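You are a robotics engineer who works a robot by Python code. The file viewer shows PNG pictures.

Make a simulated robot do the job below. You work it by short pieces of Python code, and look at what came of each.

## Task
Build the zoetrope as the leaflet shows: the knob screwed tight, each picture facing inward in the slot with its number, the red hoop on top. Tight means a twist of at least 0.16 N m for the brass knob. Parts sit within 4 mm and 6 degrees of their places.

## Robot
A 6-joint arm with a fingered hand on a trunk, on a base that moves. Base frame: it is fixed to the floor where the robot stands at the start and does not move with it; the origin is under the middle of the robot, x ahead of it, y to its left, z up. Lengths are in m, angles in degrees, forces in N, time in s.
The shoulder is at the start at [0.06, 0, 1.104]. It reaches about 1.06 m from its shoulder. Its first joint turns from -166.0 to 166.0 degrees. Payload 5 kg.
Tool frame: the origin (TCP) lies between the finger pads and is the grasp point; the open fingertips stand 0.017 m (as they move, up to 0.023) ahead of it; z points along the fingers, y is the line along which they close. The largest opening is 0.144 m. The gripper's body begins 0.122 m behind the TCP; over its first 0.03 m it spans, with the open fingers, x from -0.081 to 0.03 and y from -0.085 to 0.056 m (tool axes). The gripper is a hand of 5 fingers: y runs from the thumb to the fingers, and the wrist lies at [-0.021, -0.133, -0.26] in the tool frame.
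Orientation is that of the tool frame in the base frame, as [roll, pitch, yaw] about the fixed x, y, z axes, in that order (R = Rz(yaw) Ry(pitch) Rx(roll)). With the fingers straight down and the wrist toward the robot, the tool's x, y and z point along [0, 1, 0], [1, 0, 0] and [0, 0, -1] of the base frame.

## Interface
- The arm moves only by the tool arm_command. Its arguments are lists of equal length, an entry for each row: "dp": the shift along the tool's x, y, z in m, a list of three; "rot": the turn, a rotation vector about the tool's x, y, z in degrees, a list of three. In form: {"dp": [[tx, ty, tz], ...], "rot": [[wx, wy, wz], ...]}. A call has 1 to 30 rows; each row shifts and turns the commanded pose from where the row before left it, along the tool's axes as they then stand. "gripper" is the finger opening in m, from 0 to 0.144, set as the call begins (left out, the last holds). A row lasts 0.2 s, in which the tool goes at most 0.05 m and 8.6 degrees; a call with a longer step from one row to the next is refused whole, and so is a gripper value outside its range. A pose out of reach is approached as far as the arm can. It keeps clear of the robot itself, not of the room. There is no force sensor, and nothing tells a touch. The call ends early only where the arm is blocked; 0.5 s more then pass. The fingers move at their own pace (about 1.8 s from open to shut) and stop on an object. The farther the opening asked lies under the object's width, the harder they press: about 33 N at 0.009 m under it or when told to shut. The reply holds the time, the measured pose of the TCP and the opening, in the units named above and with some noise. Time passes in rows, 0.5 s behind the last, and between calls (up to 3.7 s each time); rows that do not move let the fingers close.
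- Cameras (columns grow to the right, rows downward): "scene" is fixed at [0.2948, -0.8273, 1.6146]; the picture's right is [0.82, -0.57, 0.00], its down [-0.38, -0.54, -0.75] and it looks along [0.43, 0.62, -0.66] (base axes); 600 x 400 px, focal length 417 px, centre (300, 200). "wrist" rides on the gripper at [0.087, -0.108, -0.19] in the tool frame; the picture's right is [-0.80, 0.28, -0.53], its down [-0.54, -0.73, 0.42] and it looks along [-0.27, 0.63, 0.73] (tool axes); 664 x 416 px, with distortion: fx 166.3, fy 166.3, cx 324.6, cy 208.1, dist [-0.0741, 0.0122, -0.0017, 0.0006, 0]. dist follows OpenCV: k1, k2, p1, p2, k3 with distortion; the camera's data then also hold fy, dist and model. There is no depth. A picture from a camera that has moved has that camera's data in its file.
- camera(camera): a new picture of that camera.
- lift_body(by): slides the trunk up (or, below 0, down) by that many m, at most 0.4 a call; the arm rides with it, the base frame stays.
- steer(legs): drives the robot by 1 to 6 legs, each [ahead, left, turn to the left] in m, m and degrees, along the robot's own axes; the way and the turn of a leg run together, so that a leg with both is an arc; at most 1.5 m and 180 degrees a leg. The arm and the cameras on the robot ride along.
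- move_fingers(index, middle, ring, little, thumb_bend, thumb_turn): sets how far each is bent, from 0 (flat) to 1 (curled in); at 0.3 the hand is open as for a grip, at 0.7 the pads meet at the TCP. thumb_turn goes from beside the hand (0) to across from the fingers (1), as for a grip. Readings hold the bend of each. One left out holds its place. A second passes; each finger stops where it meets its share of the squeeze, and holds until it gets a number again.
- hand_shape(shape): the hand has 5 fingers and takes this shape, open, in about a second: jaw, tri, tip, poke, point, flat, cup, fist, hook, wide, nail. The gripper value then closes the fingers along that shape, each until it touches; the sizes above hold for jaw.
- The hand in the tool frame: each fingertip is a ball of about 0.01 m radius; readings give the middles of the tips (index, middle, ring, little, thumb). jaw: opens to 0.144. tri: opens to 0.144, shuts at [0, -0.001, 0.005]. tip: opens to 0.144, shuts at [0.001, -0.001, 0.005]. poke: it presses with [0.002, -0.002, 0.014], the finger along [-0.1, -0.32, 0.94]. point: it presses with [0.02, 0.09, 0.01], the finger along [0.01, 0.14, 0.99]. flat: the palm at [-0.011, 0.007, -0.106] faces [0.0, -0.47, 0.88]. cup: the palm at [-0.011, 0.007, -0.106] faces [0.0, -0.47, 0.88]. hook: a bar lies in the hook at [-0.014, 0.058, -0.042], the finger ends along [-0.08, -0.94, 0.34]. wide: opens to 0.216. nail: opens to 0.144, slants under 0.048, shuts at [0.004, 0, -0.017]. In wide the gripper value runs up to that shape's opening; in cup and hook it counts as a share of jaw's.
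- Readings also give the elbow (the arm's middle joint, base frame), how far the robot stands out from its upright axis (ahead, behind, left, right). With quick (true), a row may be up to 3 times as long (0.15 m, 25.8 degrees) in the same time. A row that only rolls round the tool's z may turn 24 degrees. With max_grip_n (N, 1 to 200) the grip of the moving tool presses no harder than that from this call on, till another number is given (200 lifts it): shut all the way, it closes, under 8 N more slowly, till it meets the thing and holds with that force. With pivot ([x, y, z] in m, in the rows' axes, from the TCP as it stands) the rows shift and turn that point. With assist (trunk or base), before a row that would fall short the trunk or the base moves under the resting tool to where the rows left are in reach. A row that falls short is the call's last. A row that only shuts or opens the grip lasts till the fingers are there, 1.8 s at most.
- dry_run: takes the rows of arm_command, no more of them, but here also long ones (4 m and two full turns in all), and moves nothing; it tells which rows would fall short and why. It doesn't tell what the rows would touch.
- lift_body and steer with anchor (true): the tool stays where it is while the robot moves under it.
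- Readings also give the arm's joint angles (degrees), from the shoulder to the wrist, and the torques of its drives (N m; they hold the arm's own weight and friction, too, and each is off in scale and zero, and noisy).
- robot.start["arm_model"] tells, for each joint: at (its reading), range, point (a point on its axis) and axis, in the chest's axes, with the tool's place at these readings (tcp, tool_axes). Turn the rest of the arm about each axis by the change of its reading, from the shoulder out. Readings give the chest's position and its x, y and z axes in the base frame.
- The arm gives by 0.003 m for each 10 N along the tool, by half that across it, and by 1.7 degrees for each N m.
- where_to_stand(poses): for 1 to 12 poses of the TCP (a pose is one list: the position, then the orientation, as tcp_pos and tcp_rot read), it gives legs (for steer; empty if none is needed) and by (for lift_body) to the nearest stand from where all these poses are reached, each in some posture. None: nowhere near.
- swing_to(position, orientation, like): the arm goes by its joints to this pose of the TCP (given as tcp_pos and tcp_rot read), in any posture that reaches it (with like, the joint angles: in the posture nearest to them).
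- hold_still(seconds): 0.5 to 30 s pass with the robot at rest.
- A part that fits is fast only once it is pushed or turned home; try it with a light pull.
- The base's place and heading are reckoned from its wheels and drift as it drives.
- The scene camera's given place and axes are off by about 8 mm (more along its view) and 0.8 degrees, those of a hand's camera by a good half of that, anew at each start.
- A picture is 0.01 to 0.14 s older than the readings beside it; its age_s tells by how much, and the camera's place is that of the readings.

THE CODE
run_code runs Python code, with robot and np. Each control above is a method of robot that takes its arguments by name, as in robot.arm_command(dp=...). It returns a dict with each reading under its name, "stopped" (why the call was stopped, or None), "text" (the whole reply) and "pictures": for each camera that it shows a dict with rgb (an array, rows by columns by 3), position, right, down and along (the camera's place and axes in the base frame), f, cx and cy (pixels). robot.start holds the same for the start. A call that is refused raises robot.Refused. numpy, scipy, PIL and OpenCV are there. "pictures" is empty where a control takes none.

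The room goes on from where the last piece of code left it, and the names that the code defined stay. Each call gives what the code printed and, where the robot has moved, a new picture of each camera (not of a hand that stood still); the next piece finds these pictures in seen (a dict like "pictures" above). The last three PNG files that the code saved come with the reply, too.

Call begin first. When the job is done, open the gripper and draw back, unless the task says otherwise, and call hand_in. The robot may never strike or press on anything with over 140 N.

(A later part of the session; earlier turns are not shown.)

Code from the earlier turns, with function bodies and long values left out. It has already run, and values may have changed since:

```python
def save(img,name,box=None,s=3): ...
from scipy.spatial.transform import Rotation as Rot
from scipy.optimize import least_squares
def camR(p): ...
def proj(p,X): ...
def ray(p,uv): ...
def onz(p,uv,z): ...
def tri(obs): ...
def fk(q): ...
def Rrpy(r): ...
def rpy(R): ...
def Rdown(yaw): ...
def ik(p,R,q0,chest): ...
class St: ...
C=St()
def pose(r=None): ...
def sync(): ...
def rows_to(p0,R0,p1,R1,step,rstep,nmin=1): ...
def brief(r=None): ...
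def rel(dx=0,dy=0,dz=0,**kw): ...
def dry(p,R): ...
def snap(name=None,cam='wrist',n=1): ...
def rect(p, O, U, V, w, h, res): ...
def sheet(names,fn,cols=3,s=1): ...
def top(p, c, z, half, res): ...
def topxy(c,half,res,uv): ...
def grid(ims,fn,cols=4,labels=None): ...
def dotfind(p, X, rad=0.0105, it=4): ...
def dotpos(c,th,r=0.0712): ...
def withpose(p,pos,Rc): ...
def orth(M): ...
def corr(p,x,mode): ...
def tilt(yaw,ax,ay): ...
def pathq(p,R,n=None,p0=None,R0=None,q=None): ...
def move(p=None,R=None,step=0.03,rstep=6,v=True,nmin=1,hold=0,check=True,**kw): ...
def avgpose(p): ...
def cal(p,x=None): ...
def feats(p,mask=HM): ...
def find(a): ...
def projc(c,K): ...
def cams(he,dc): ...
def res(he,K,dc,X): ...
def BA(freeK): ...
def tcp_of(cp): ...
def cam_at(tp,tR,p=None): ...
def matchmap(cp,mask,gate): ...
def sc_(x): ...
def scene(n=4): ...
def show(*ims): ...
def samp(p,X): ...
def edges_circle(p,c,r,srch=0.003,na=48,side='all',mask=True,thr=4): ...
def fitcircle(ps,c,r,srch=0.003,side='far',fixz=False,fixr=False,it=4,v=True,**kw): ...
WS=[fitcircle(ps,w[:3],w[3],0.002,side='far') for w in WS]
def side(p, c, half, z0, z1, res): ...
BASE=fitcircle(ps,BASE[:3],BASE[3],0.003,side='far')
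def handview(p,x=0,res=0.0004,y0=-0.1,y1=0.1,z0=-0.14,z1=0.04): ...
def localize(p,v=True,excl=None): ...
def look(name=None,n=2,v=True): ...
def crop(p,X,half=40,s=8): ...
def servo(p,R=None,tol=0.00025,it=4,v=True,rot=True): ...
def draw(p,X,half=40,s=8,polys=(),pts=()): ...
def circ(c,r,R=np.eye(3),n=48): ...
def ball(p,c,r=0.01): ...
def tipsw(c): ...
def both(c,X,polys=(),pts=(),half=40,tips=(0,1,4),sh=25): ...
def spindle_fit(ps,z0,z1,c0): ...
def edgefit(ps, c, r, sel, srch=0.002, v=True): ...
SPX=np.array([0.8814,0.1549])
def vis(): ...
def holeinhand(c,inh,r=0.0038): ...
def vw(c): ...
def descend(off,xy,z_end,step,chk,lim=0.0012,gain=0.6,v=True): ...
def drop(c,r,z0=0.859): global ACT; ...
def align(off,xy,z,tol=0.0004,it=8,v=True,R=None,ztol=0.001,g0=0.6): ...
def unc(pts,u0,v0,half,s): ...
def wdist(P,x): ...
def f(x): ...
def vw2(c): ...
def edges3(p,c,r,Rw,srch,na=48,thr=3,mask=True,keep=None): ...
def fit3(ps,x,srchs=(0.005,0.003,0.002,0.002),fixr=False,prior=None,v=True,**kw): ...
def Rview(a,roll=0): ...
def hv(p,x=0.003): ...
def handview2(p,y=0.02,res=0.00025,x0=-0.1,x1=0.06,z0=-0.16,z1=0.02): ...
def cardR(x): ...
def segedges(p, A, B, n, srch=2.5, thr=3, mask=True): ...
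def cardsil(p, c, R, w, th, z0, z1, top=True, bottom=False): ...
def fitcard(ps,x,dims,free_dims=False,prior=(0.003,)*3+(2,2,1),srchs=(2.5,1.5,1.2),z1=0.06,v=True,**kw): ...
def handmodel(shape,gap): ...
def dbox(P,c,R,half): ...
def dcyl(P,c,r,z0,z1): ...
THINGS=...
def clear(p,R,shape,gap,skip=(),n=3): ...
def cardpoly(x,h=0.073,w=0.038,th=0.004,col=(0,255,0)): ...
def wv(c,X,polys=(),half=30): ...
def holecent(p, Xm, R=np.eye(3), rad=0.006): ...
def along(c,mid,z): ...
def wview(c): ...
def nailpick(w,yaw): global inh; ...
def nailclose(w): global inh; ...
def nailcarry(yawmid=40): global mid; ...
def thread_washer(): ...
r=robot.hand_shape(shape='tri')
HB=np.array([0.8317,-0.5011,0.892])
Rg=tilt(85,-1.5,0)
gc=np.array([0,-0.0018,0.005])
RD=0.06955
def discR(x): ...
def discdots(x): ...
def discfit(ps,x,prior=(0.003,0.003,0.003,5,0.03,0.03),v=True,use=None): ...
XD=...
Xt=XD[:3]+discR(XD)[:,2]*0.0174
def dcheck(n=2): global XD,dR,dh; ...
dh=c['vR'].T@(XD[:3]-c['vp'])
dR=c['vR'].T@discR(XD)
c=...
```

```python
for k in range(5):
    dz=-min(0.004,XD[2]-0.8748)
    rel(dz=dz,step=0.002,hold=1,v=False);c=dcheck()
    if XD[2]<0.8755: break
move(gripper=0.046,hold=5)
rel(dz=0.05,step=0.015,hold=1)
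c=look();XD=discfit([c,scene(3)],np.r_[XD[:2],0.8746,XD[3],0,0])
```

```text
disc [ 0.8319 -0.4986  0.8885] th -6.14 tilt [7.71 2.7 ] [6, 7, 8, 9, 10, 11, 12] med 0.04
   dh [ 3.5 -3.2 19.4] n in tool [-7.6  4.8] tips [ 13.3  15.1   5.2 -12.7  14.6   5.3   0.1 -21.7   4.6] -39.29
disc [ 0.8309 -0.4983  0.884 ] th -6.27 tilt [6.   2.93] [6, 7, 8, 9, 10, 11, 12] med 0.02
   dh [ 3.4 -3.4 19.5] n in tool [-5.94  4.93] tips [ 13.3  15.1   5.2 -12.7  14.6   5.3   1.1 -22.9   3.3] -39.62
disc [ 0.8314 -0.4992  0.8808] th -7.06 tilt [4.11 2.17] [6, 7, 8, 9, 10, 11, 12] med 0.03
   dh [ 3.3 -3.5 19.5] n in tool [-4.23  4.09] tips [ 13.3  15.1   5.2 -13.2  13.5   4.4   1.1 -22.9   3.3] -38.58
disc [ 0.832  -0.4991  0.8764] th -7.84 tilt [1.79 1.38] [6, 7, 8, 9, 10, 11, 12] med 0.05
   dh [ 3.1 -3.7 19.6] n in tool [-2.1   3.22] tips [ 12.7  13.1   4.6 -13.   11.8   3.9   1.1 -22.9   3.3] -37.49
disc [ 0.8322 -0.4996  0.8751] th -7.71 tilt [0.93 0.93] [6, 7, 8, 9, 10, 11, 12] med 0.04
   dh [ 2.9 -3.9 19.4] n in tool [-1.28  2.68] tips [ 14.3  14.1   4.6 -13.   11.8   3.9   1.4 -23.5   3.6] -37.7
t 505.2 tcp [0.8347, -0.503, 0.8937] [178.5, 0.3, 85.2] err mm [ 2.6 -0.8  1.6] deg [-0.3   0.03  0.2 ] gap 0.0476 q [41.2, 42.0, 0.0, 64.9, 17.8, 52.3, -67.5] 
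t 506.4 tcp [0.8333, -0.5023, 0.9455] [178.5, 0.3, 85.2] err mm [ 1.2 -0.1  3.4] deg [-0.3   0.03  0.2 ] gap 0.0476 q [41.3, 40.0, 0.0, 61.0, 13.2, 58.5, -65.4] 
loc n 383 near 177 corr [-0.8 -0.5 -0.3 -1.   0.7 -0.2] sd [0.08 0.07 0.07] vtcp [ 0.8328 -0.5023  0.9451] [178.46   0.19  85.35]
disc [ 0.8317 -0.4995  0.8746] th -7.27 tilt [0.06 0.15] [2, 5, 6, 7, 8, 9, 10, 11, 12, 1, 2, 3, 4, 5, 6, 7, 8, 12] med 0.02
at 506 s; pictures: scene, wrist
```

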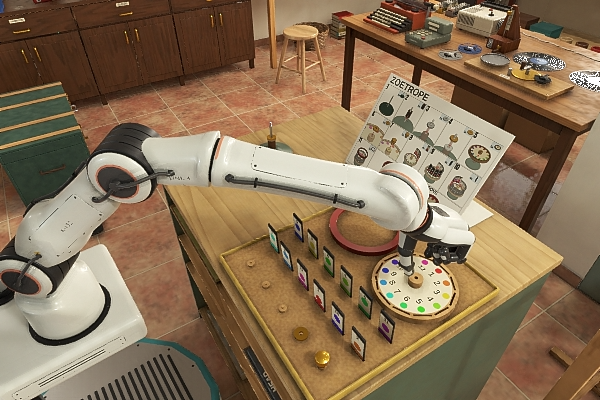

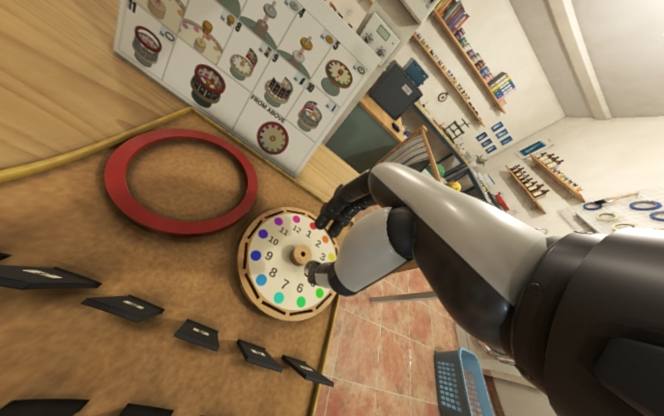

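```python
rel(dz=0.02,v=False)
r=robot.hand_shape(shape='nail');C.last=r
move(gripper=0.044,hold=6,v=False)
Rg=tilt(85,-1.5,0);pin=np.array([0.003,-0.001,-0.0052])
move(np.r_[XD[:2],0.905]-Rg@pin,Rg,step=0.015,hold=1)
c=align(pin,XD[:2],0.898,tol=0.0007,R=Rg,it=4,v=False)
c=descend(pin,XD[:2],0.878,0.006,lambda c:np.zeros(3))
c=align(pin,XD[:2],0.8752,tol=0.0007,ztol=0.0005,it=5,g0=0.5)
move(gripper=0.0,max_grip_n=12,hold=8)
c=look();XD=discfit([c],XD);dh=c['vR'].T@(XD[:3]-c['vp']);dR=c['vR'].T@discR(XD);print(dh,c['tips'][[0,4]])
for k in range(3):
    rel(dz=0.005,step=0.0025,hold=1,v=False);c=dcheck()
for k in range(4):
    C.last=robot.hold_still(seconds=4);c=dcheck()
Xt=XD[:3]+discR(XD)[:,2]*0.0174
show(both(c,Xt,[(circ(Xt,0.016),(0,255,0))],half=30,sh=24,tips=(0,4)))
```

```text
t 512.2 tcp [0.8359, -0.5043, 0.901] [178.4, 0.1, 85.4] err mm [ 3.4 -1.7  1.2] deg [-0.11 -0.09  0.4 ] gap 0.0415 q [41.3, 41.9, 0.0, 64.2, 17.0, 53.3, -67.2] 
  align 2 err [ 0.6  -0.03 -0.46] [ 0.14 -0.02 -0.34]
z 0.8920 xy [0.4 1.3] lag [-2.4 -0.3 -1.5] shift [0. 0. 0.] tipz [-15.6 -67.2 -16.6] T -37.19 -17.43
z 0.8865 xy [-0.6  1.1] lag [-1.7 -0.9 -2. ] shift [0. 0. 0.] tipz [-15.6 -67.2 -16.6] T -36.71 -17.35
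z 0.8790 xy [-0.3 -0.3] lag [-1.6 -0.2 -0.5] shift [0. 0. 0.] tipz [-15.6 -67.2 -16.6] T -37.71 -17.21
z 0.8785 xy [-0.5  0.9] lag [-1.3 -1.2 -1. ] shift [0. 0. 0.] tipz [-15.6 -67.2 -16.6] T -37.4 -17.34
  align 0 err [ 0.47 -0.92 -3.3 ] [0. 0. 0.]
  align 1 err [ 0.19 -0.77  0.39] [0. 0. 0.]
  align 2 err [ 0.01  0.02 -0.53] [0. 0. 0.]
  align 3 err [-0.13  0.37 -1.2 ] [0. 0. 0.]
  align 4 err [-0.83 -0.21 -0.56] [0. 0. 0.]
  align 5 err [ 0.   -0.67  0.99] [0. 0. 0.]
t 522.7 tcp [0.8329, -0.5021, 0.8703] [178.6, 0.2, 85.4] err mm [2.2 1.5 2.2] deg [-0.19  0.12  0.4 ] gap 0.0239 q [41.3, 42.8, 0.0, 67.2, 20.4, 49.4, -69.2] 
loc n 264 near 120 corr [ 0.4 -0.3 -0.6 -1.5 -0.1 -0.6] sd [0.11 0.08 0.08] vtcp [ 0.833  -0.5023  0.8691] [178.45   0.14  85.42]
disc [ 0.8322 -0.4999  0.8738] th -7.04 tilt [ 0.21 -0.06] [6, 8, 9, 10, 11, 12] med 0.04
[ 0.0024 -0.0009 -0.0047] [[ 0.0039  0.0215 -0.0159]
 [ 0.0027 -0.0254 -0.018 ]]
disc [ 0.8313 -0.5003  0.877 ] th -7.19 tilt [0.24 0.28] [6, 8, 9, 10, 11, 12] med 0.04
   dh [ 2.8 -1.1 -3.9] n in tool [-0.39  1.81] tips [  3.9  21.5 -15.9 -11.8  -4.  -82.4   3.  -24.  -18.2] -40.47
disc [ 0.8322 -0.5     0.8832] th -7.19 tilt [0.25 0.29] [6, 8, 9, 10, 11, 12] med 0.05
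   dh [ 2.8 -1.  -3.9] n in tool [-0.34  1.81] tips [  3.9  21.5 -15.9 -11.8  -4.  -82.4   3.  -24.  -18.2] -39.72
disc [ 0.8317 -0.5002  0.8881] th -7.21 tilt [0.2  0.26] [6, 8, 9, 10, 11, 12] med 0.06
   dh [ 2.7 -1.  -3.8] n in tool [-0.3   1.78] tips [  3.9  21.5 -15.9 -11.8  -4.  -82.4   3.  -24.  -18.2] -40.09
disc [ 0.8316 -0.5007  0.888 ] th -7.26 tilt [-0.23 -0.29] [6, 8, 9, 10, 11, 12] med 0.04
   dh [ 2.2 -1.1 -3.8] n in tool [0.07 1.19] tips [  4.9  19.8 -15.8 -11.8  -4.  -82.4   3.  -24.  -18.2] -39.62
disc [ 0.8316 -0.5008  0.8879] th -7.25 tilt [-0.3  -0.32] [6, 8, 9, 10, 11, 12] med 0.05
   dh [ 2.2 -1.1 -3.7] n in tool [0.14 1.16] tips [  4.9  19.8 -15.8 -11.8  -4.  -82.4   3.  -24.  -18.2] -39.51
disc [ 0.8317 -0.5007  0.8879] th -7.26 tilt [-0.34 -0.32] [6, 8, 9, 10, 11, 12] med 0.04
   dh [ 2.2 -1.  -3.7] n in tool [0.18 1.15] tips [  4.9  19.8 -15.8 -11.8  -4.  -82.4   3.  -24.  -18.2] -39.5
disc [ 0.8316 -0.5008  0.8879] th -7.25 tilt [-0.28 -0.31] [6, 8, 9, 10, 11, 12] med 0.04
   dh [ 2.2 -1.1 -3.7] n in tool [0.12 1.17] tips [  4.9  19.8 -15.8 -11.8  -4.  -82.4   3.  -24.  -18.2] -40.23
at 541 s; pictures: scene, wrist, a.png
```

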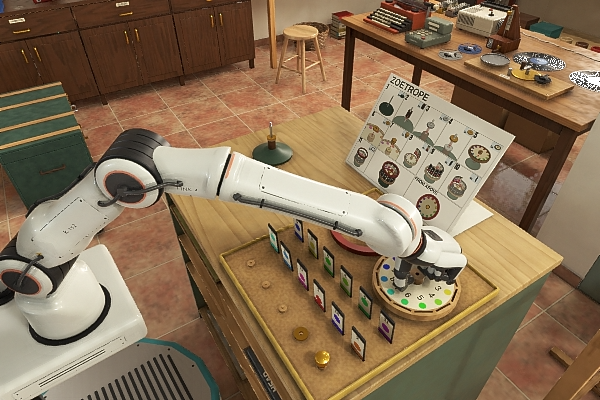

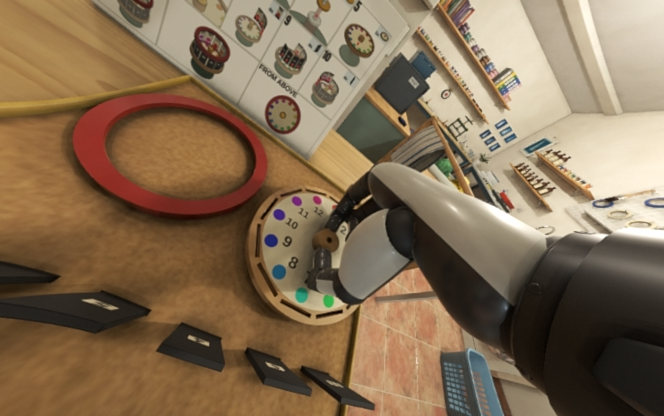

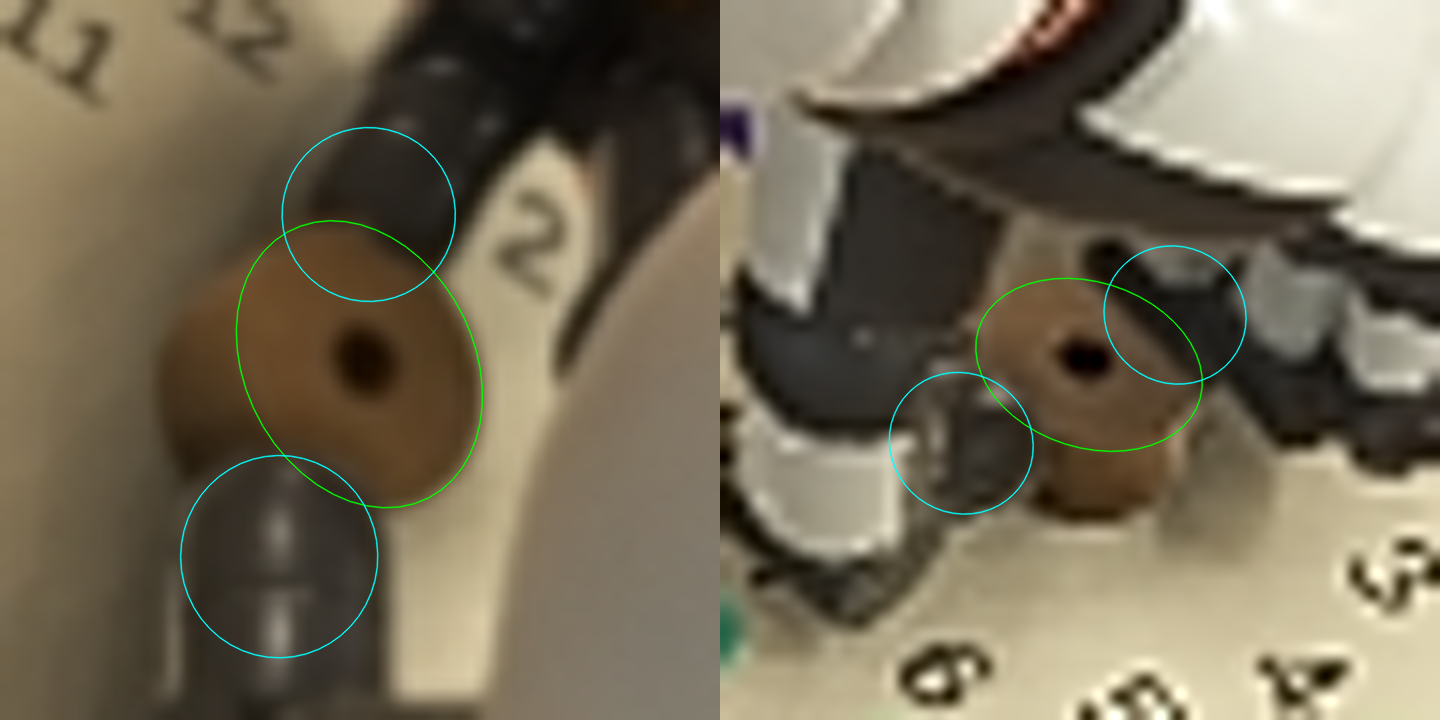

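```python
rel(dz=0.04,step=0.008,v=False);c=dcheck()
move([0.82,-0.42,0.99],step=0.012,v=False);c=dcheck()
move([0.83,-0.1,0.995],tilt(90,-1.5,0),step=0.015,v=False);c=dcheck()
move(np.r_[SPX,1.0]-C.R@dh,step=0.015,hold=1);c=dcheck(4)
s=scene(4);XDs=discfit([c,s],XD)
show(np.hstack([draw(c,XD[:3],90,4,[(circ(XD,0.094,discR(XD)),(0,255,0))]),draw(s,XD[:3],45,8,[(circ(XD,0.094,discR(XD)),(0,255,0)),(circ(XD[:3]-[0,0,0.0185],0.094,discR(XD)),(255,255,0))])]))
```

```text
disc [ 0.8317 -0.5009  0.9291] th -7.26 tilt [-0.36 -0.35] [6, 8, 9, 10, 11, 12] med 0.04
   dh [ 2.2 -1.  -3.7] n in tool [0.19 1.14] tips [  4.9  19.8 -15.8 -11.8  -4.  -82.4   3.  -24.  -18.2] -39.68
disc [ 0.8203 -0.4158  0.9944] th -7.31 tilt [-0.1   0.02] [6, 8, 9, 10, 11, 12] med 0.03
   dh [ 2.4 -1.5 -3.9] n in tool [-0.15  1.56] tips [  4.9  19.8 -15.8 -11.8  -4.  -82.4   3.  -24.  -18.2] -34.64
disc [ 0.8287 -0.0986  1.    ] th -2.21 tilt [0.29 0.23] [6, 7, 8, 9, 10, 11, 12] med 0.02
   dh [ 2.4 -1.7 -4.1] n in tool [-0.07  1.91] tips [  4.9  19.8 -15.8 -11.8  -4.  -82.4   3.  -24.  -18.2] -27.23
t 554.5 tcp [0.8834, 0.1528, 0.997] [178.6, 0.0, 90.4] err mm [0.2 0.3 1.1] deg [-0.   0.1  0.4] gap 0.0216 q [-19.9, 23.8, 0.0, 78.6, -30.9, 49.0, 16.3] 
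disc [0.8818 0.156  1.0008] th -2.38 tilt [0.47 0.39] [6, 7, 8, 9, 10, 11, 12] med 0.02
   dh [ 2.4 -1.5 -3.8] n in tool [-0.5   1.86] tips [  4.9  19.8 -15.8 -11.8  -4.  -82.4   3.  -24.  -18.2] -34.28
disc [0.8815 0.1562 1.0018] th -2.49 tilt [-0.2   0.46] [6, 7, 8, 9, 10, 11, 12, 1, 2, 3, 4, 5, 6, 7] med 0.07
at 554 s; pictures: scene, wrist, a.png
```

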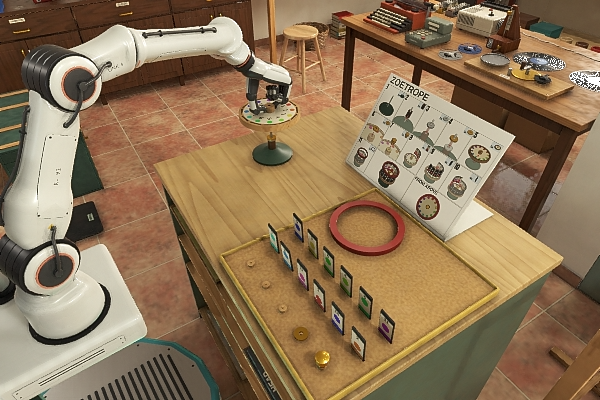

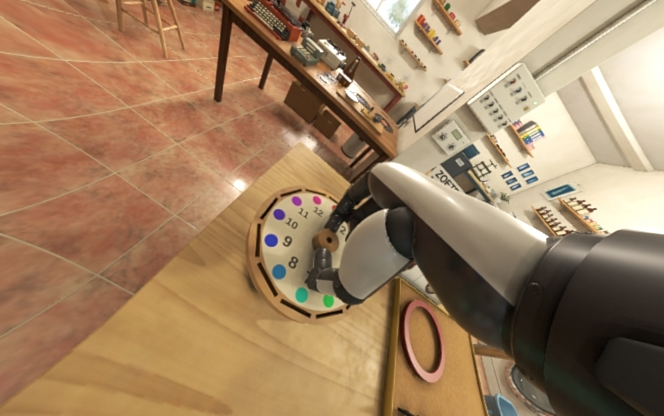

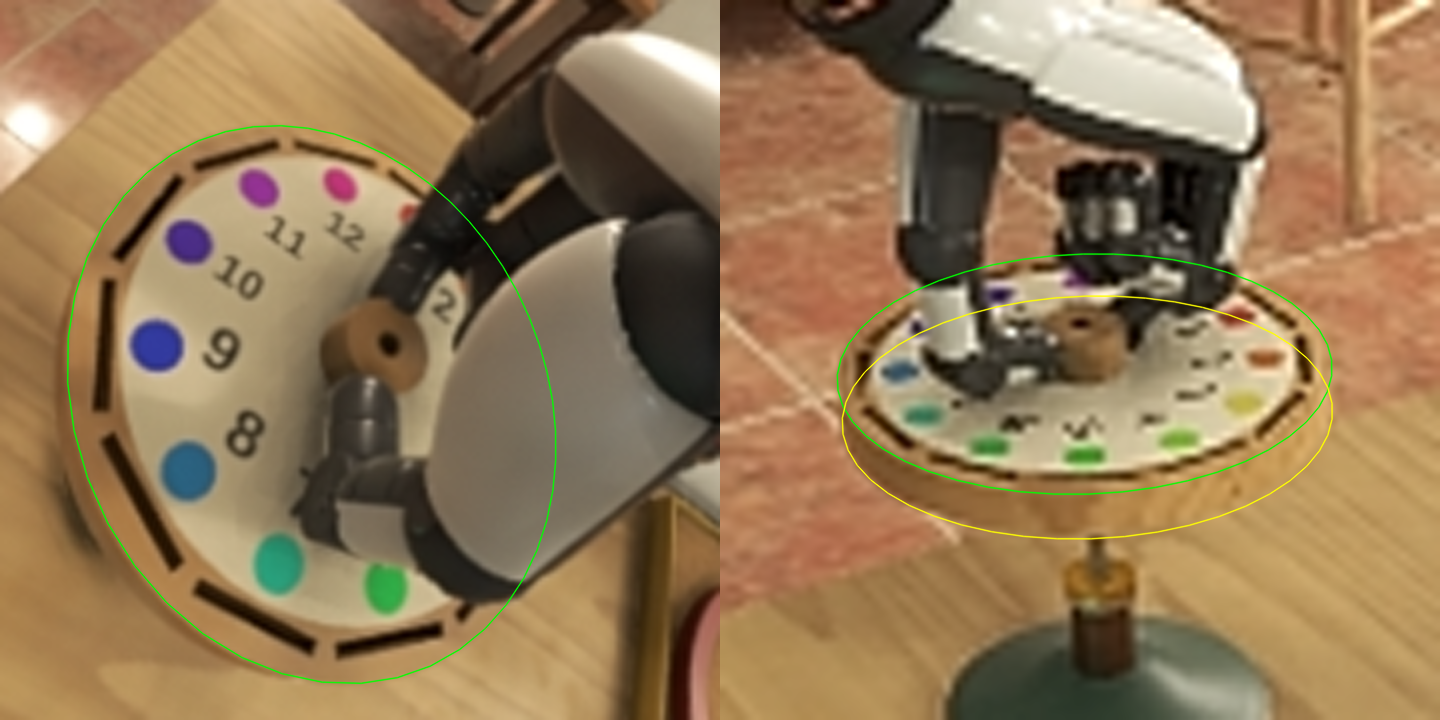

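```python
dh0=dh.copy();dR0=dR.copy()
bot=dh0+dR0@[0,0,-0.018]
def dshift(c):
    Rp=c['vR']@dR0;th=np.degrees(np.arctan2(Rp[1,0],Rp[0,0]));nz=Rp[:,2]
    x=discfit([c],np.r_[c['vp']+c['vR']@dh0,th,-nz[1],nz[0]],prior=(0.003,0.003,0.003,5,0.05,0.05),v=False)
    print('     tilt',np.degrees(x[4:]).round(1),'z %.4f'%x[2],end=' ')
    return c['vR'].T@(x[:3]-c['vp'])-dh0
c=align(bot,SPX,0.9645,tol=0.0005,it=12,g0=0.5,v=False);print(dshift(c))
c=descend(bot,SPX,0.953,0.0025,dshift,gain=0.5,lim=0.0015)
```

```text
align 2 err [-0.36  0.1  -0.48] [0. 0. 0.]
     tilt [0.4 0.4] z 0.9830 [ 0.     -0.0001 -0.0001]
     tilt [0.5 0.5] z 0.9809 z 0.9627 xy [0.7 0.4] lag [-0.9 -1.  -2.5] shift [ 0.  -0.2 -0.2] tipz [-15.8 -82.4 -18.2] T -34.1 -19.45
     tilt [0.4 0.4] z 0.9774 z 0.9594 xy [-0.6  0.2] lag [ 0.  -0.9 -1.6] shift [ 0.  -0.1 -0.1] tipz [-15.8 -82.4 -18.2] T -34.83 -19.23
     tilt [0.4 0.4] z 0.9745 z 0.9564 xy [-0.8 -0.5] lag [ 0.6 -0.3 -1.2] shift [ 0.  -0.  -0.1] tipz [-15.8 -82.4 -18.2] T -33.86 -19.37
     tilt [0.3 0.4] z 0.9726 z 0.9545 xy [-0.9 -1. ] lag [ 1.   0.4 -1.7] shift [ 0.  -0.1 -0.2] tipz [-15.8 -82.4 -18.2] T -34.47 -19.64
     tilt [0.5 0.4] z 0.9717 z 0.9536 xy [ 0.1 -0. ] lag [ 0.5 -0.  -2.3] shift [ 0.1 -0.2 -0.1] tipz [-15.8 -82.4 -18.2] T -32.99 -19.78
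at 560 s; pictures: scene, wrist
```

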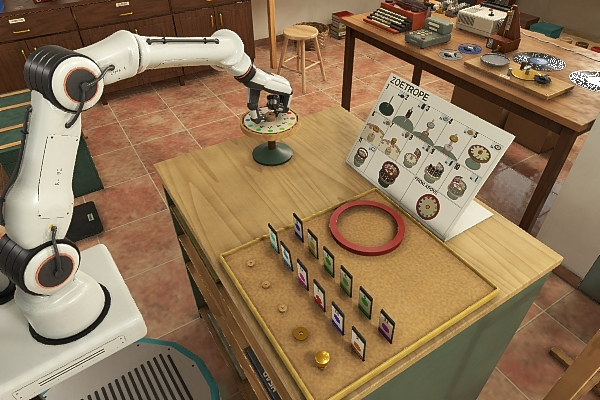

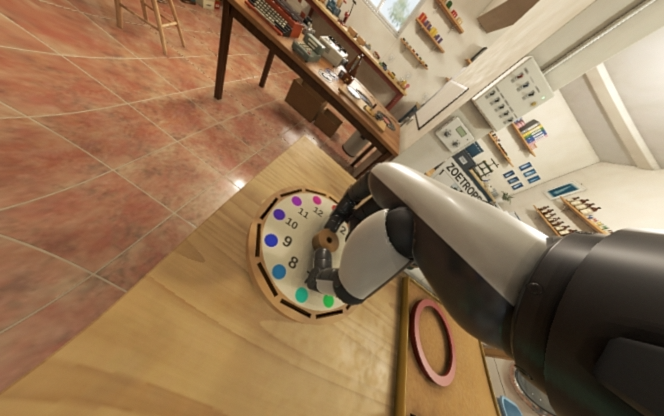

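```python
c=descend(bot,SPX,0.9095,0.004,dshift,gain=0.5,lim=0.002)
Xt=c['vp']+c['vR']@(dh0+dR0@[0,0,0.0174])
show(both(c,Xt,[(circ(Xt,0.016),(0,255,0))],half=30,sh=40,tips=()))
```

```text
tilt [0.4 0.5] z 0.9682 z 0.9501 xy [ 0.6 -0.2] lag [-0.1  0.3 -2.8] shift [ 0.1 -0.1 -0.1] tipz [-15.8 -82.4 -18.2] T -33.29 -19.41
     tilt [-0.5  0.4] z 0.9644 z 0.9464 xy [-0.3  0.1] lag [ 0.5  0.1 -3.1] shift [-0.  0.  0.] tipz [-15.8 -82.4 -18.2] T -34.25 -19.26
     tilt [0.3 0.4] z 0.9600 z 0.9421 xy [-0.3 -0.5] lag [ 0.7  0.6 -2.8] shift [ 0.1 -0.   0. ] tipz [-15.8 -82.4 -18.2] T -34.57 -19.45
     tilt [-1.4  0.5] z 0.9552 z 0.9375 xy [0.2 0.4] lag [ 0.3 -0.  -2.2] shift [-0.2  0.1  0.3] tipz [-15.8 -82.4 -18.1] T -34.32 -19.44
     tilt [-1.3  0.7] z 0.9509 z 0.9330 xy [0.1 0.1] lag [ 0.3  0.1 -1.7] shift [-0.2 -0.1  0.1] tipz [-15.8 -82.4 -18.1] T -33.16 -19.56
     tilt [0.8 0.5] z 0.9460 z 0.9283 xy [-0.  -0.8] lag [ 0.4  0.9 -0.9] shift [0.2 0.  0.3] tipz [-15.8 -82.4 -18. ] T -34.73 -18.97
     tilt [0.1 0.5] z 0.9430 z 0.9252 xy [0.1 0. ] lag [ 0.2  0.5 -1.9] shift [ 0.1 -0.1  0.2] tipz [-15.8 -82.4 -18. ] T -33.68 -19.36
     tilt [0.2 0.5] z 0.9391 z 0.9214 xy [ 0.2 -0.7] lag [ 0.1  1.2 -2.1] shift [ 0.5 -0.   0.3] tipz [-15.8 -82.4 -18. ] T -34.23 -18.84
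     tilt [0.1 0.4] z 0.9356 z 0.9181 xy [ 0.3 -0.5] lag [-0.1  1.4 -2.8] shift [0.5 0.  0.6] tipz [-15.8 -82.4 -18. ] T -33.87 -18.89
     tilt [0.3 0.4] z 0.9320 z 0.9145 xy [ 0.5 -0.4] lag [-0.4  1.5 -3.2] shift [ 0.5 -0.3  0.5] tipz [-15.8 -82.4 -16.7] T -33.3 -18.93
     tilt [-0.   0.4] z 0.9271 z 0.9097 xy [ 0.  -0.3] lag [-0.2  1.6 -2.4] shift [ 0.4 -0.   0.6] tipz [-15.8 -82.4 -17.9] T -32.87 -17.56
at 567 s; pictures: scene, wrist, a.png
```

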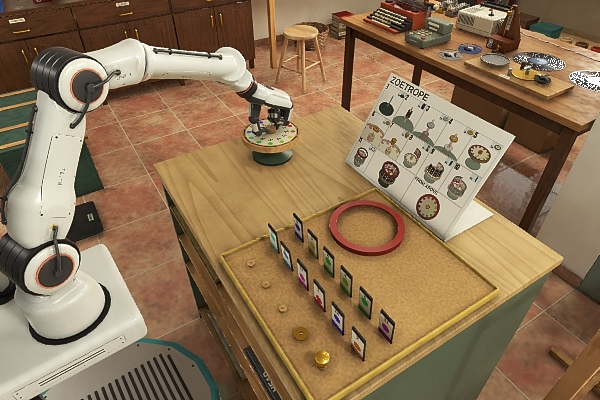

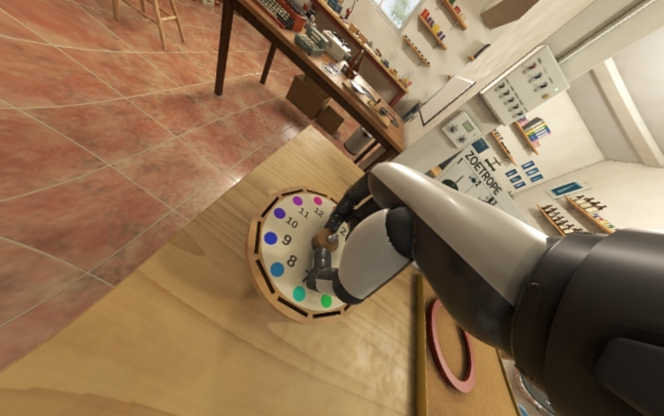

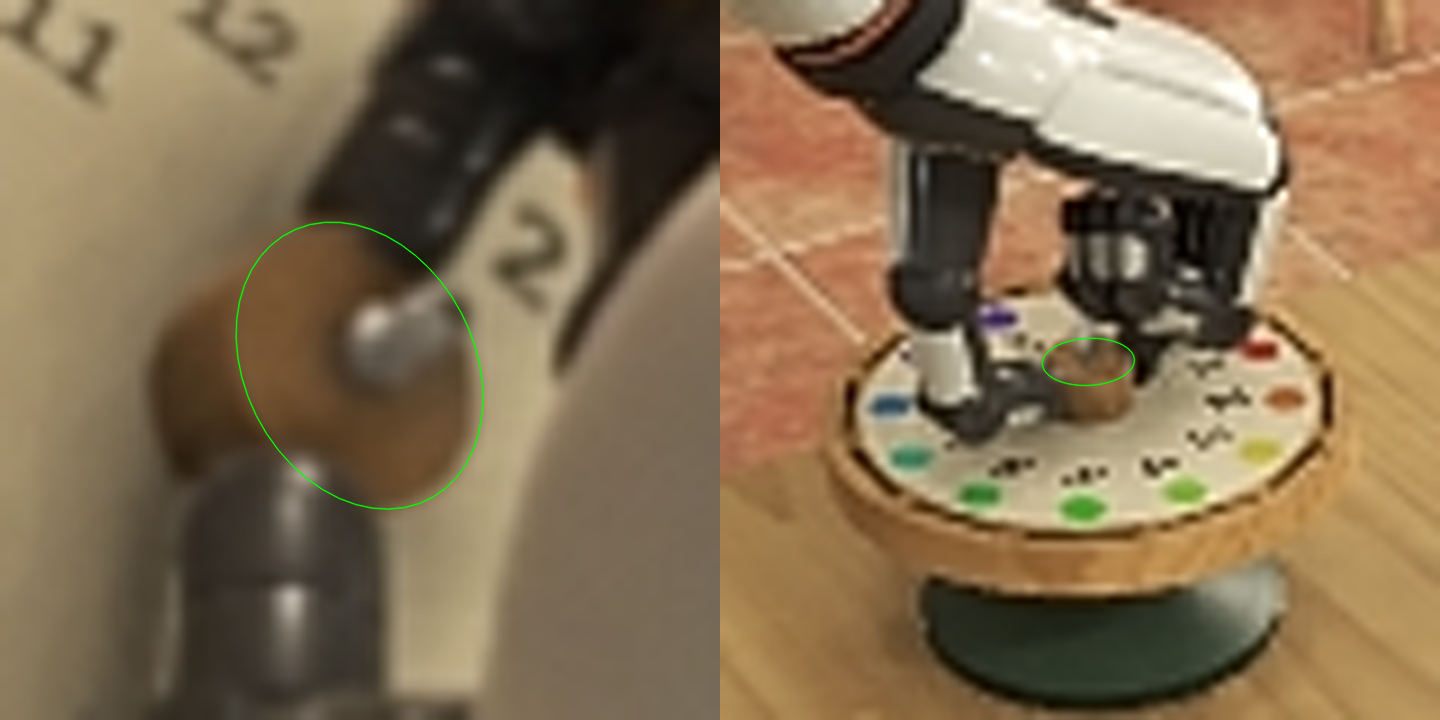

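```python
rel(dz=-0.0008,v=False)
move(gripper=0.046,hold=5)
rel(dz=0.07,step=0.012,hold=1)
drop(SPX,0.1,0.845)
c=look('a_d1',n=3)
move([0.82,0.03,1.0],70,hold=1);c2=look('a_d2',n=3)
XD=discfit([c,c2],np.r_[SPX,0.927,-3,0,0])
fitcircle([c2],BASE[:3],0.066,0.003,side='near',fixr=True)
for y in [20,25,30,35,40,45]:
    for g in [0.04,0.036]: print(y,g,clear(np.r_[WS[2][:2],0.8594]-Rdown(y)@[0.003,-0.002,0],Rdown(y),'nail',g,skip=['w2']))
```

```text
t 570.1 tcp [0.883, 0.1537, 0.9224] [178.5, -0.1, 90.4] err mm [0.1 0.1 1.7] deg [0.1 0.  0.4] gap 0.0443 q [-19.8, 26.4, 0.0, 85.4, -32.0, 38.5, 24.4] 
t 572.0 tcp [0.8817, 0.1538, 0.992] [178.5, -0.1, 90.4] err mm [-1.2  0.2  1.3] deg [0.1 0.  0.4] gap 0.0443 q [-19.9, 23.9, 0.0, 79.2, -30.8, 48.1, 16.9] 
loc n 278 near 11 corr [ 0.4 -0.   0.5 -0.2 -0.3 -0.2] sd [0.17 0.19 0.26] vtcp [0.883  0.1539 0.992 ] [178.48  -0.06  90.42]
t 573.7 tcp [0.8211, 0.0292, 1.0009] [179.9, -0.2, 70.3] err mm [ 1.1 -0.8  0.9] deg [ 0.15 -0.16  0.3 ] gap 0.0443 q [-13.8, 11.3, 0.0, 94.6, -41.5, 52.8, 34.1] 
loc n 235 near 75 corr [-0.5 -0.6  0.2 -0.9  0.9  0.8] sd [0.13 0.12 0.14] vtcp [0.821  0.0294 1.001 ] [179.98  -0.21  70.41]
disc [0.8815 0.1549 0.9275] th -4.64 tilt [ 0.1  -0.06] [1, 2, 3, 7, 8, 9, 10, 11, 12, 1, 2, 3, 4, 5, 6, 7, 8, 9, 10, 11, 12] med 0.05
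circle [0.8766 0.1611 0.8712 0.066 ] n 21 med px 0.44
20 0.04 [('knob', 1.9), ('rim', 17.4), ('ped1', 19.6)]
20 0.036 [('knob', 1.9), ('rim', 17.9), ('ped1', 20.0)]
25 0.04 [('knob', 2.7), ('rim', 14.8), (2, 18.6)]
25 0.036 [('knob', 2.7), ('rim', 15.3), (2, 19.6)]
30 0.04 [('knob', 4.4), ('rim', 12.7), (2, 15.1)]
30 0.036 [('knob', 4.4), ('rim', 13.2), (10, 15.8)]
35 0.04 [('knob', 6.8), (10, 9.8), ('rim', 11.3)]
35 0.036 [('knob', 6.8), (10, 10.2), ('rim', 11.7)]
40 0.04 [(10, 3.9), ('knob', 7.2), ('rim', 10.6)]
40 0.036 [(10, 4.5), ('knob', 7.2), ('rim', 10.8)]
45 0.04 [(10, -1.5), ('knob', 6.9), ('rim', 9.7)]
45 0.036 [(10, -0.5), ('knob', 6.9), ('rim', 10.1)]
at 574 s; pictures: scene, wrist
```

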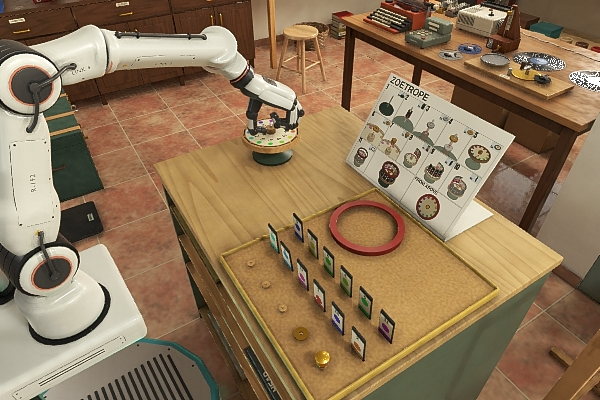

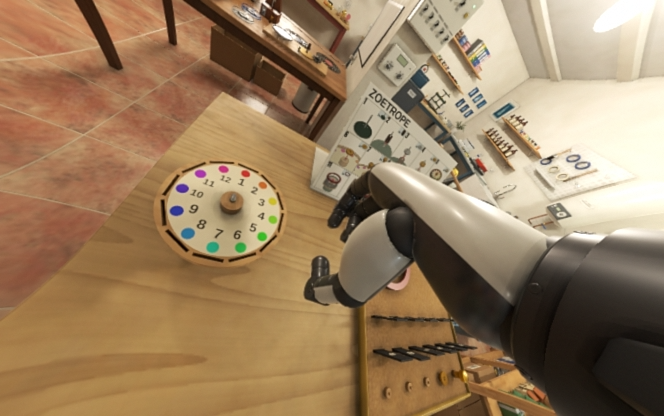

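```python
move([0.70,-0.15,0.99],55,v=False)
move(gripper=0.06,hold=4,v=False)
w=WS[2];Rg=Rdown(35);pin=np.array([0.0035,-0.002,-0.004])
move(np.r_[w[:2],0.975]-Rg@pin,Rg,gripper=0.04)
c=align(pin,w[:2],0.96,tol=0.001,R=Rg,it=2,v=False)
move(C.p+[0,0,-0.055],step=0.012,hold=1)
c=nailclose(w)
```

```text
t 581.4 tcp [0.5574, -0.4527, 0.974] [-179.9, 0.0, 35.2] err mm [ 2.9 -1.2  3. ] deg [0.08 0.06 0.2 ] gap 0.0401 q [46.3, -6.1, 0.0, 118.2, -19.1, 36.7, 5.6] 
  align 2 err [0.8  0.84 0.45] [-0.11 -0.08 -0.26]
t 585.0 tcp [0.5556, -0.4513, 0.901] [-179.8, 0.0, 35.2] err mm [ 4.  -0.8  1.9] deg [0.16 0.12 0.2 ] gap 0.0401 q [46.3, -1.6, 0.0, 124.5, -20.3, 24.4, 13.7] 
  align 0 err [-0.12  0.27 -7.06] [0. 0. 0.]
  align 1 err [ 0.53 -0.91  1.  ] [0. 0. 0.]
  align 2 err [ 1.1  -0.26 -0.31] [0. 0. 0.]
  align 3 err [ 0.82  0.05 -0.87] [0. 0. 0.]
  align 4 err [-1.15  0.22 -0.1 ] [0. 0. 0.]
  align 5 err [-0.97  0.34 -0.15] [0. 0. 0.]
  align 6 err [-0.23  0.16 -1.1 ] [0. 0. 0.]
  align 7 err [-1.21 -0.8   0.14] [0. 0. 0.]
  align 8 err [-0.41  0.1  -0.53] [0. 0. 0.]
t 597.3 tcp [0.555, -0.4535, 0.8596] [-179.8, 0.0, 35.2] err mm [ 4.1 -2.5  0.3] deg [0.16 0.12 0.2 ] gap 0.0179 q [46.4, 2.0, 0.0, 127.1, -23.8, 17.6, 21.0] 
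loc n 83 near 6 corr [ 0.2  0.4 -0.1 -1.   0.8  0. ] sd [0.25 0.16 0.28] vtcp [ 0.555  -0.4517  0.8602] [-179.83    0.02   35.26]
[[ 0.0044  0.0177 -0.0156]
 [ 0.0027 -0.0243 -0.0166]]
[ 0.0031 -0.0024 -0.008 ]
t 598.3 tcp [0.5543, -0.4531, 0.8683] [-179.8, 0.0, 35.2] err mm [ 3.4 -2.1  1. ] deg [0.16 0.12 0.2 ] gap 0.0175 q [46.4, 1.2, 0.0, 126.6, -22.7, 18.9, 19.2] 
loc n 93 near 12 corr [ 0.6  0.7 -0.2 -0.1 -0.4  0. ] sd [0.21 0.14 0.25] vtcp [ 0.5551 -0.4519  0.8683] [-179.86    0.02   35.26]
[[ 0.0037  0.0181 -0.0144]
 [ 0.0027 -0.0243 -0.0166]]
at 598 s; pictures: scene, wrist, a.png
```

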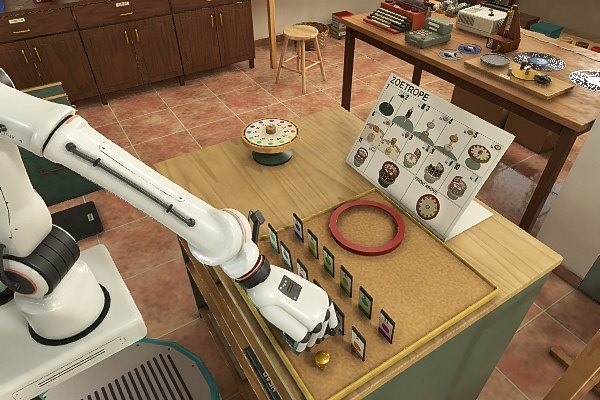

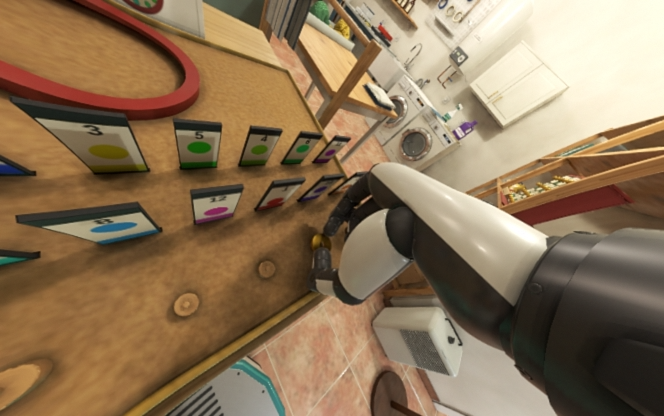

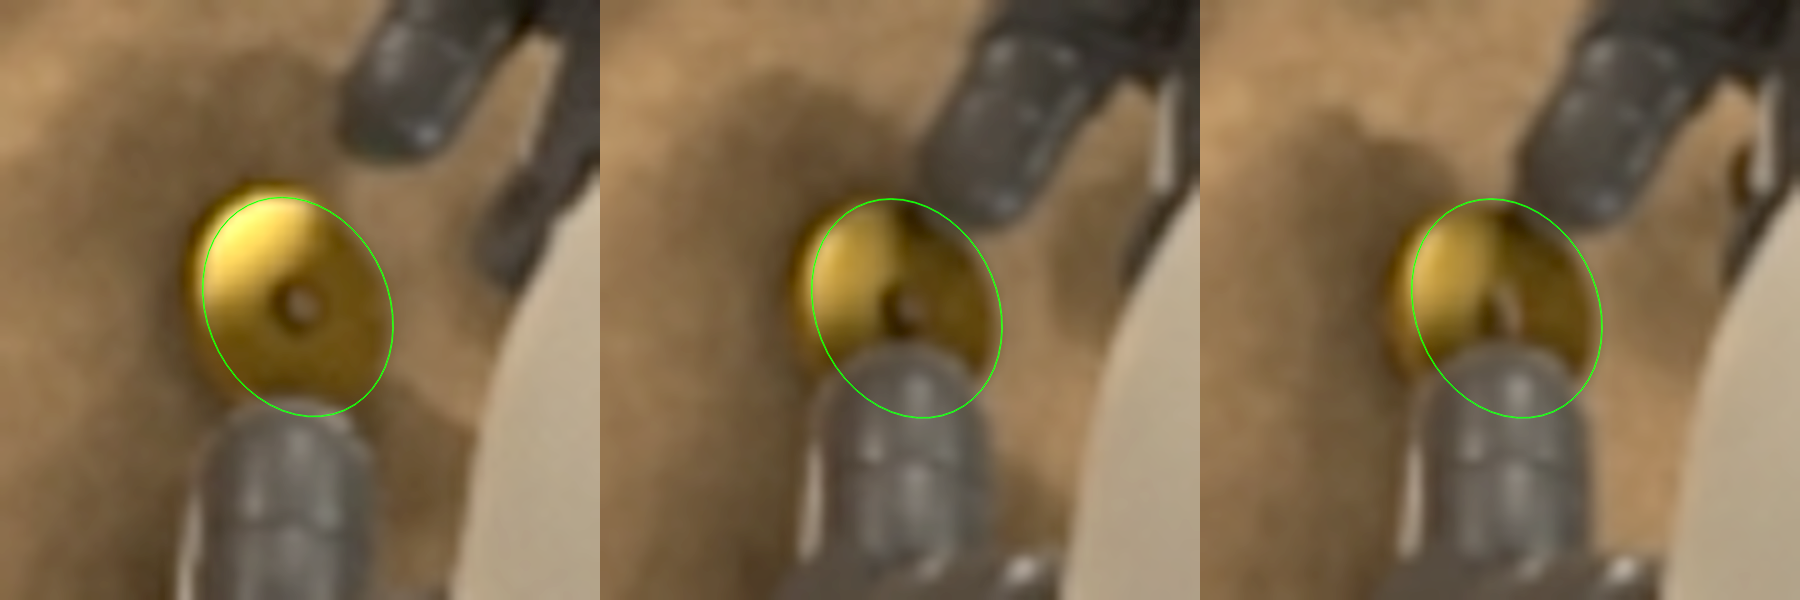

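```python
del THINGS['w2'];THINGS['ped2']=(WS[2],0.009,0.856,0.866)
rel(dz=0.11,step=0.008,v=False)
move([0.64,-0.25,0.99],55,step=0.015,rstep=4,v=False)
move([0.76,0.02,0.985],90,step=0.02,rstep=4,hold=1)
c=look(n=4)
mid=np.array([0.003,-0.0025,-0.0064])
Xm,rr,dd=holecent(c,c['vp']+c['vR']@mid,c['vR']);mid=c['vR'].T@(Xm-c['vp']);print(mid,rr,dd,c['tips'][[0,4]])
pl=[(circ(Xm+[0,0,0.002],0.015),(0,255,0)),(circ(Xm-[0,0,0.002],0.015),(255,255,0))]
show(np.vstack([both(c,Xm,pl,half=24,sh=12,tips=(0,4)),both(c,Xm,[],half=24,sh=12,tips=())]))
```

```text
t 608.8 tcp [0.7616, 0.0208, 0.9869] [179.8, -0.1, 90.1] err mm [1.6 0.8 1.9] deg [ 0.1 -0.2  0.1] gap 0.0177 q [-8.7, 0.9, 0.0, 109.1, -19.1, 38.8, 4.6] 
loc n 270 near 39 corr [ 0.2 -0.9  0.1 -0.2  0.7 -0.7] sd [0.11 0.13 0.18] vtcp [0.7622 0.0205 0.9865] [179.83  -0.2   90.13]
[ 0.0037 -0.0036 -0.0064] 0.0032945554862734983 135.03703195790405 [[ 0.0037  0.0181 -0.0144]
 [ 0.0027 -0.0243 -0.0166]]
at 609 s; pictures: scene, wrist, a.png
```

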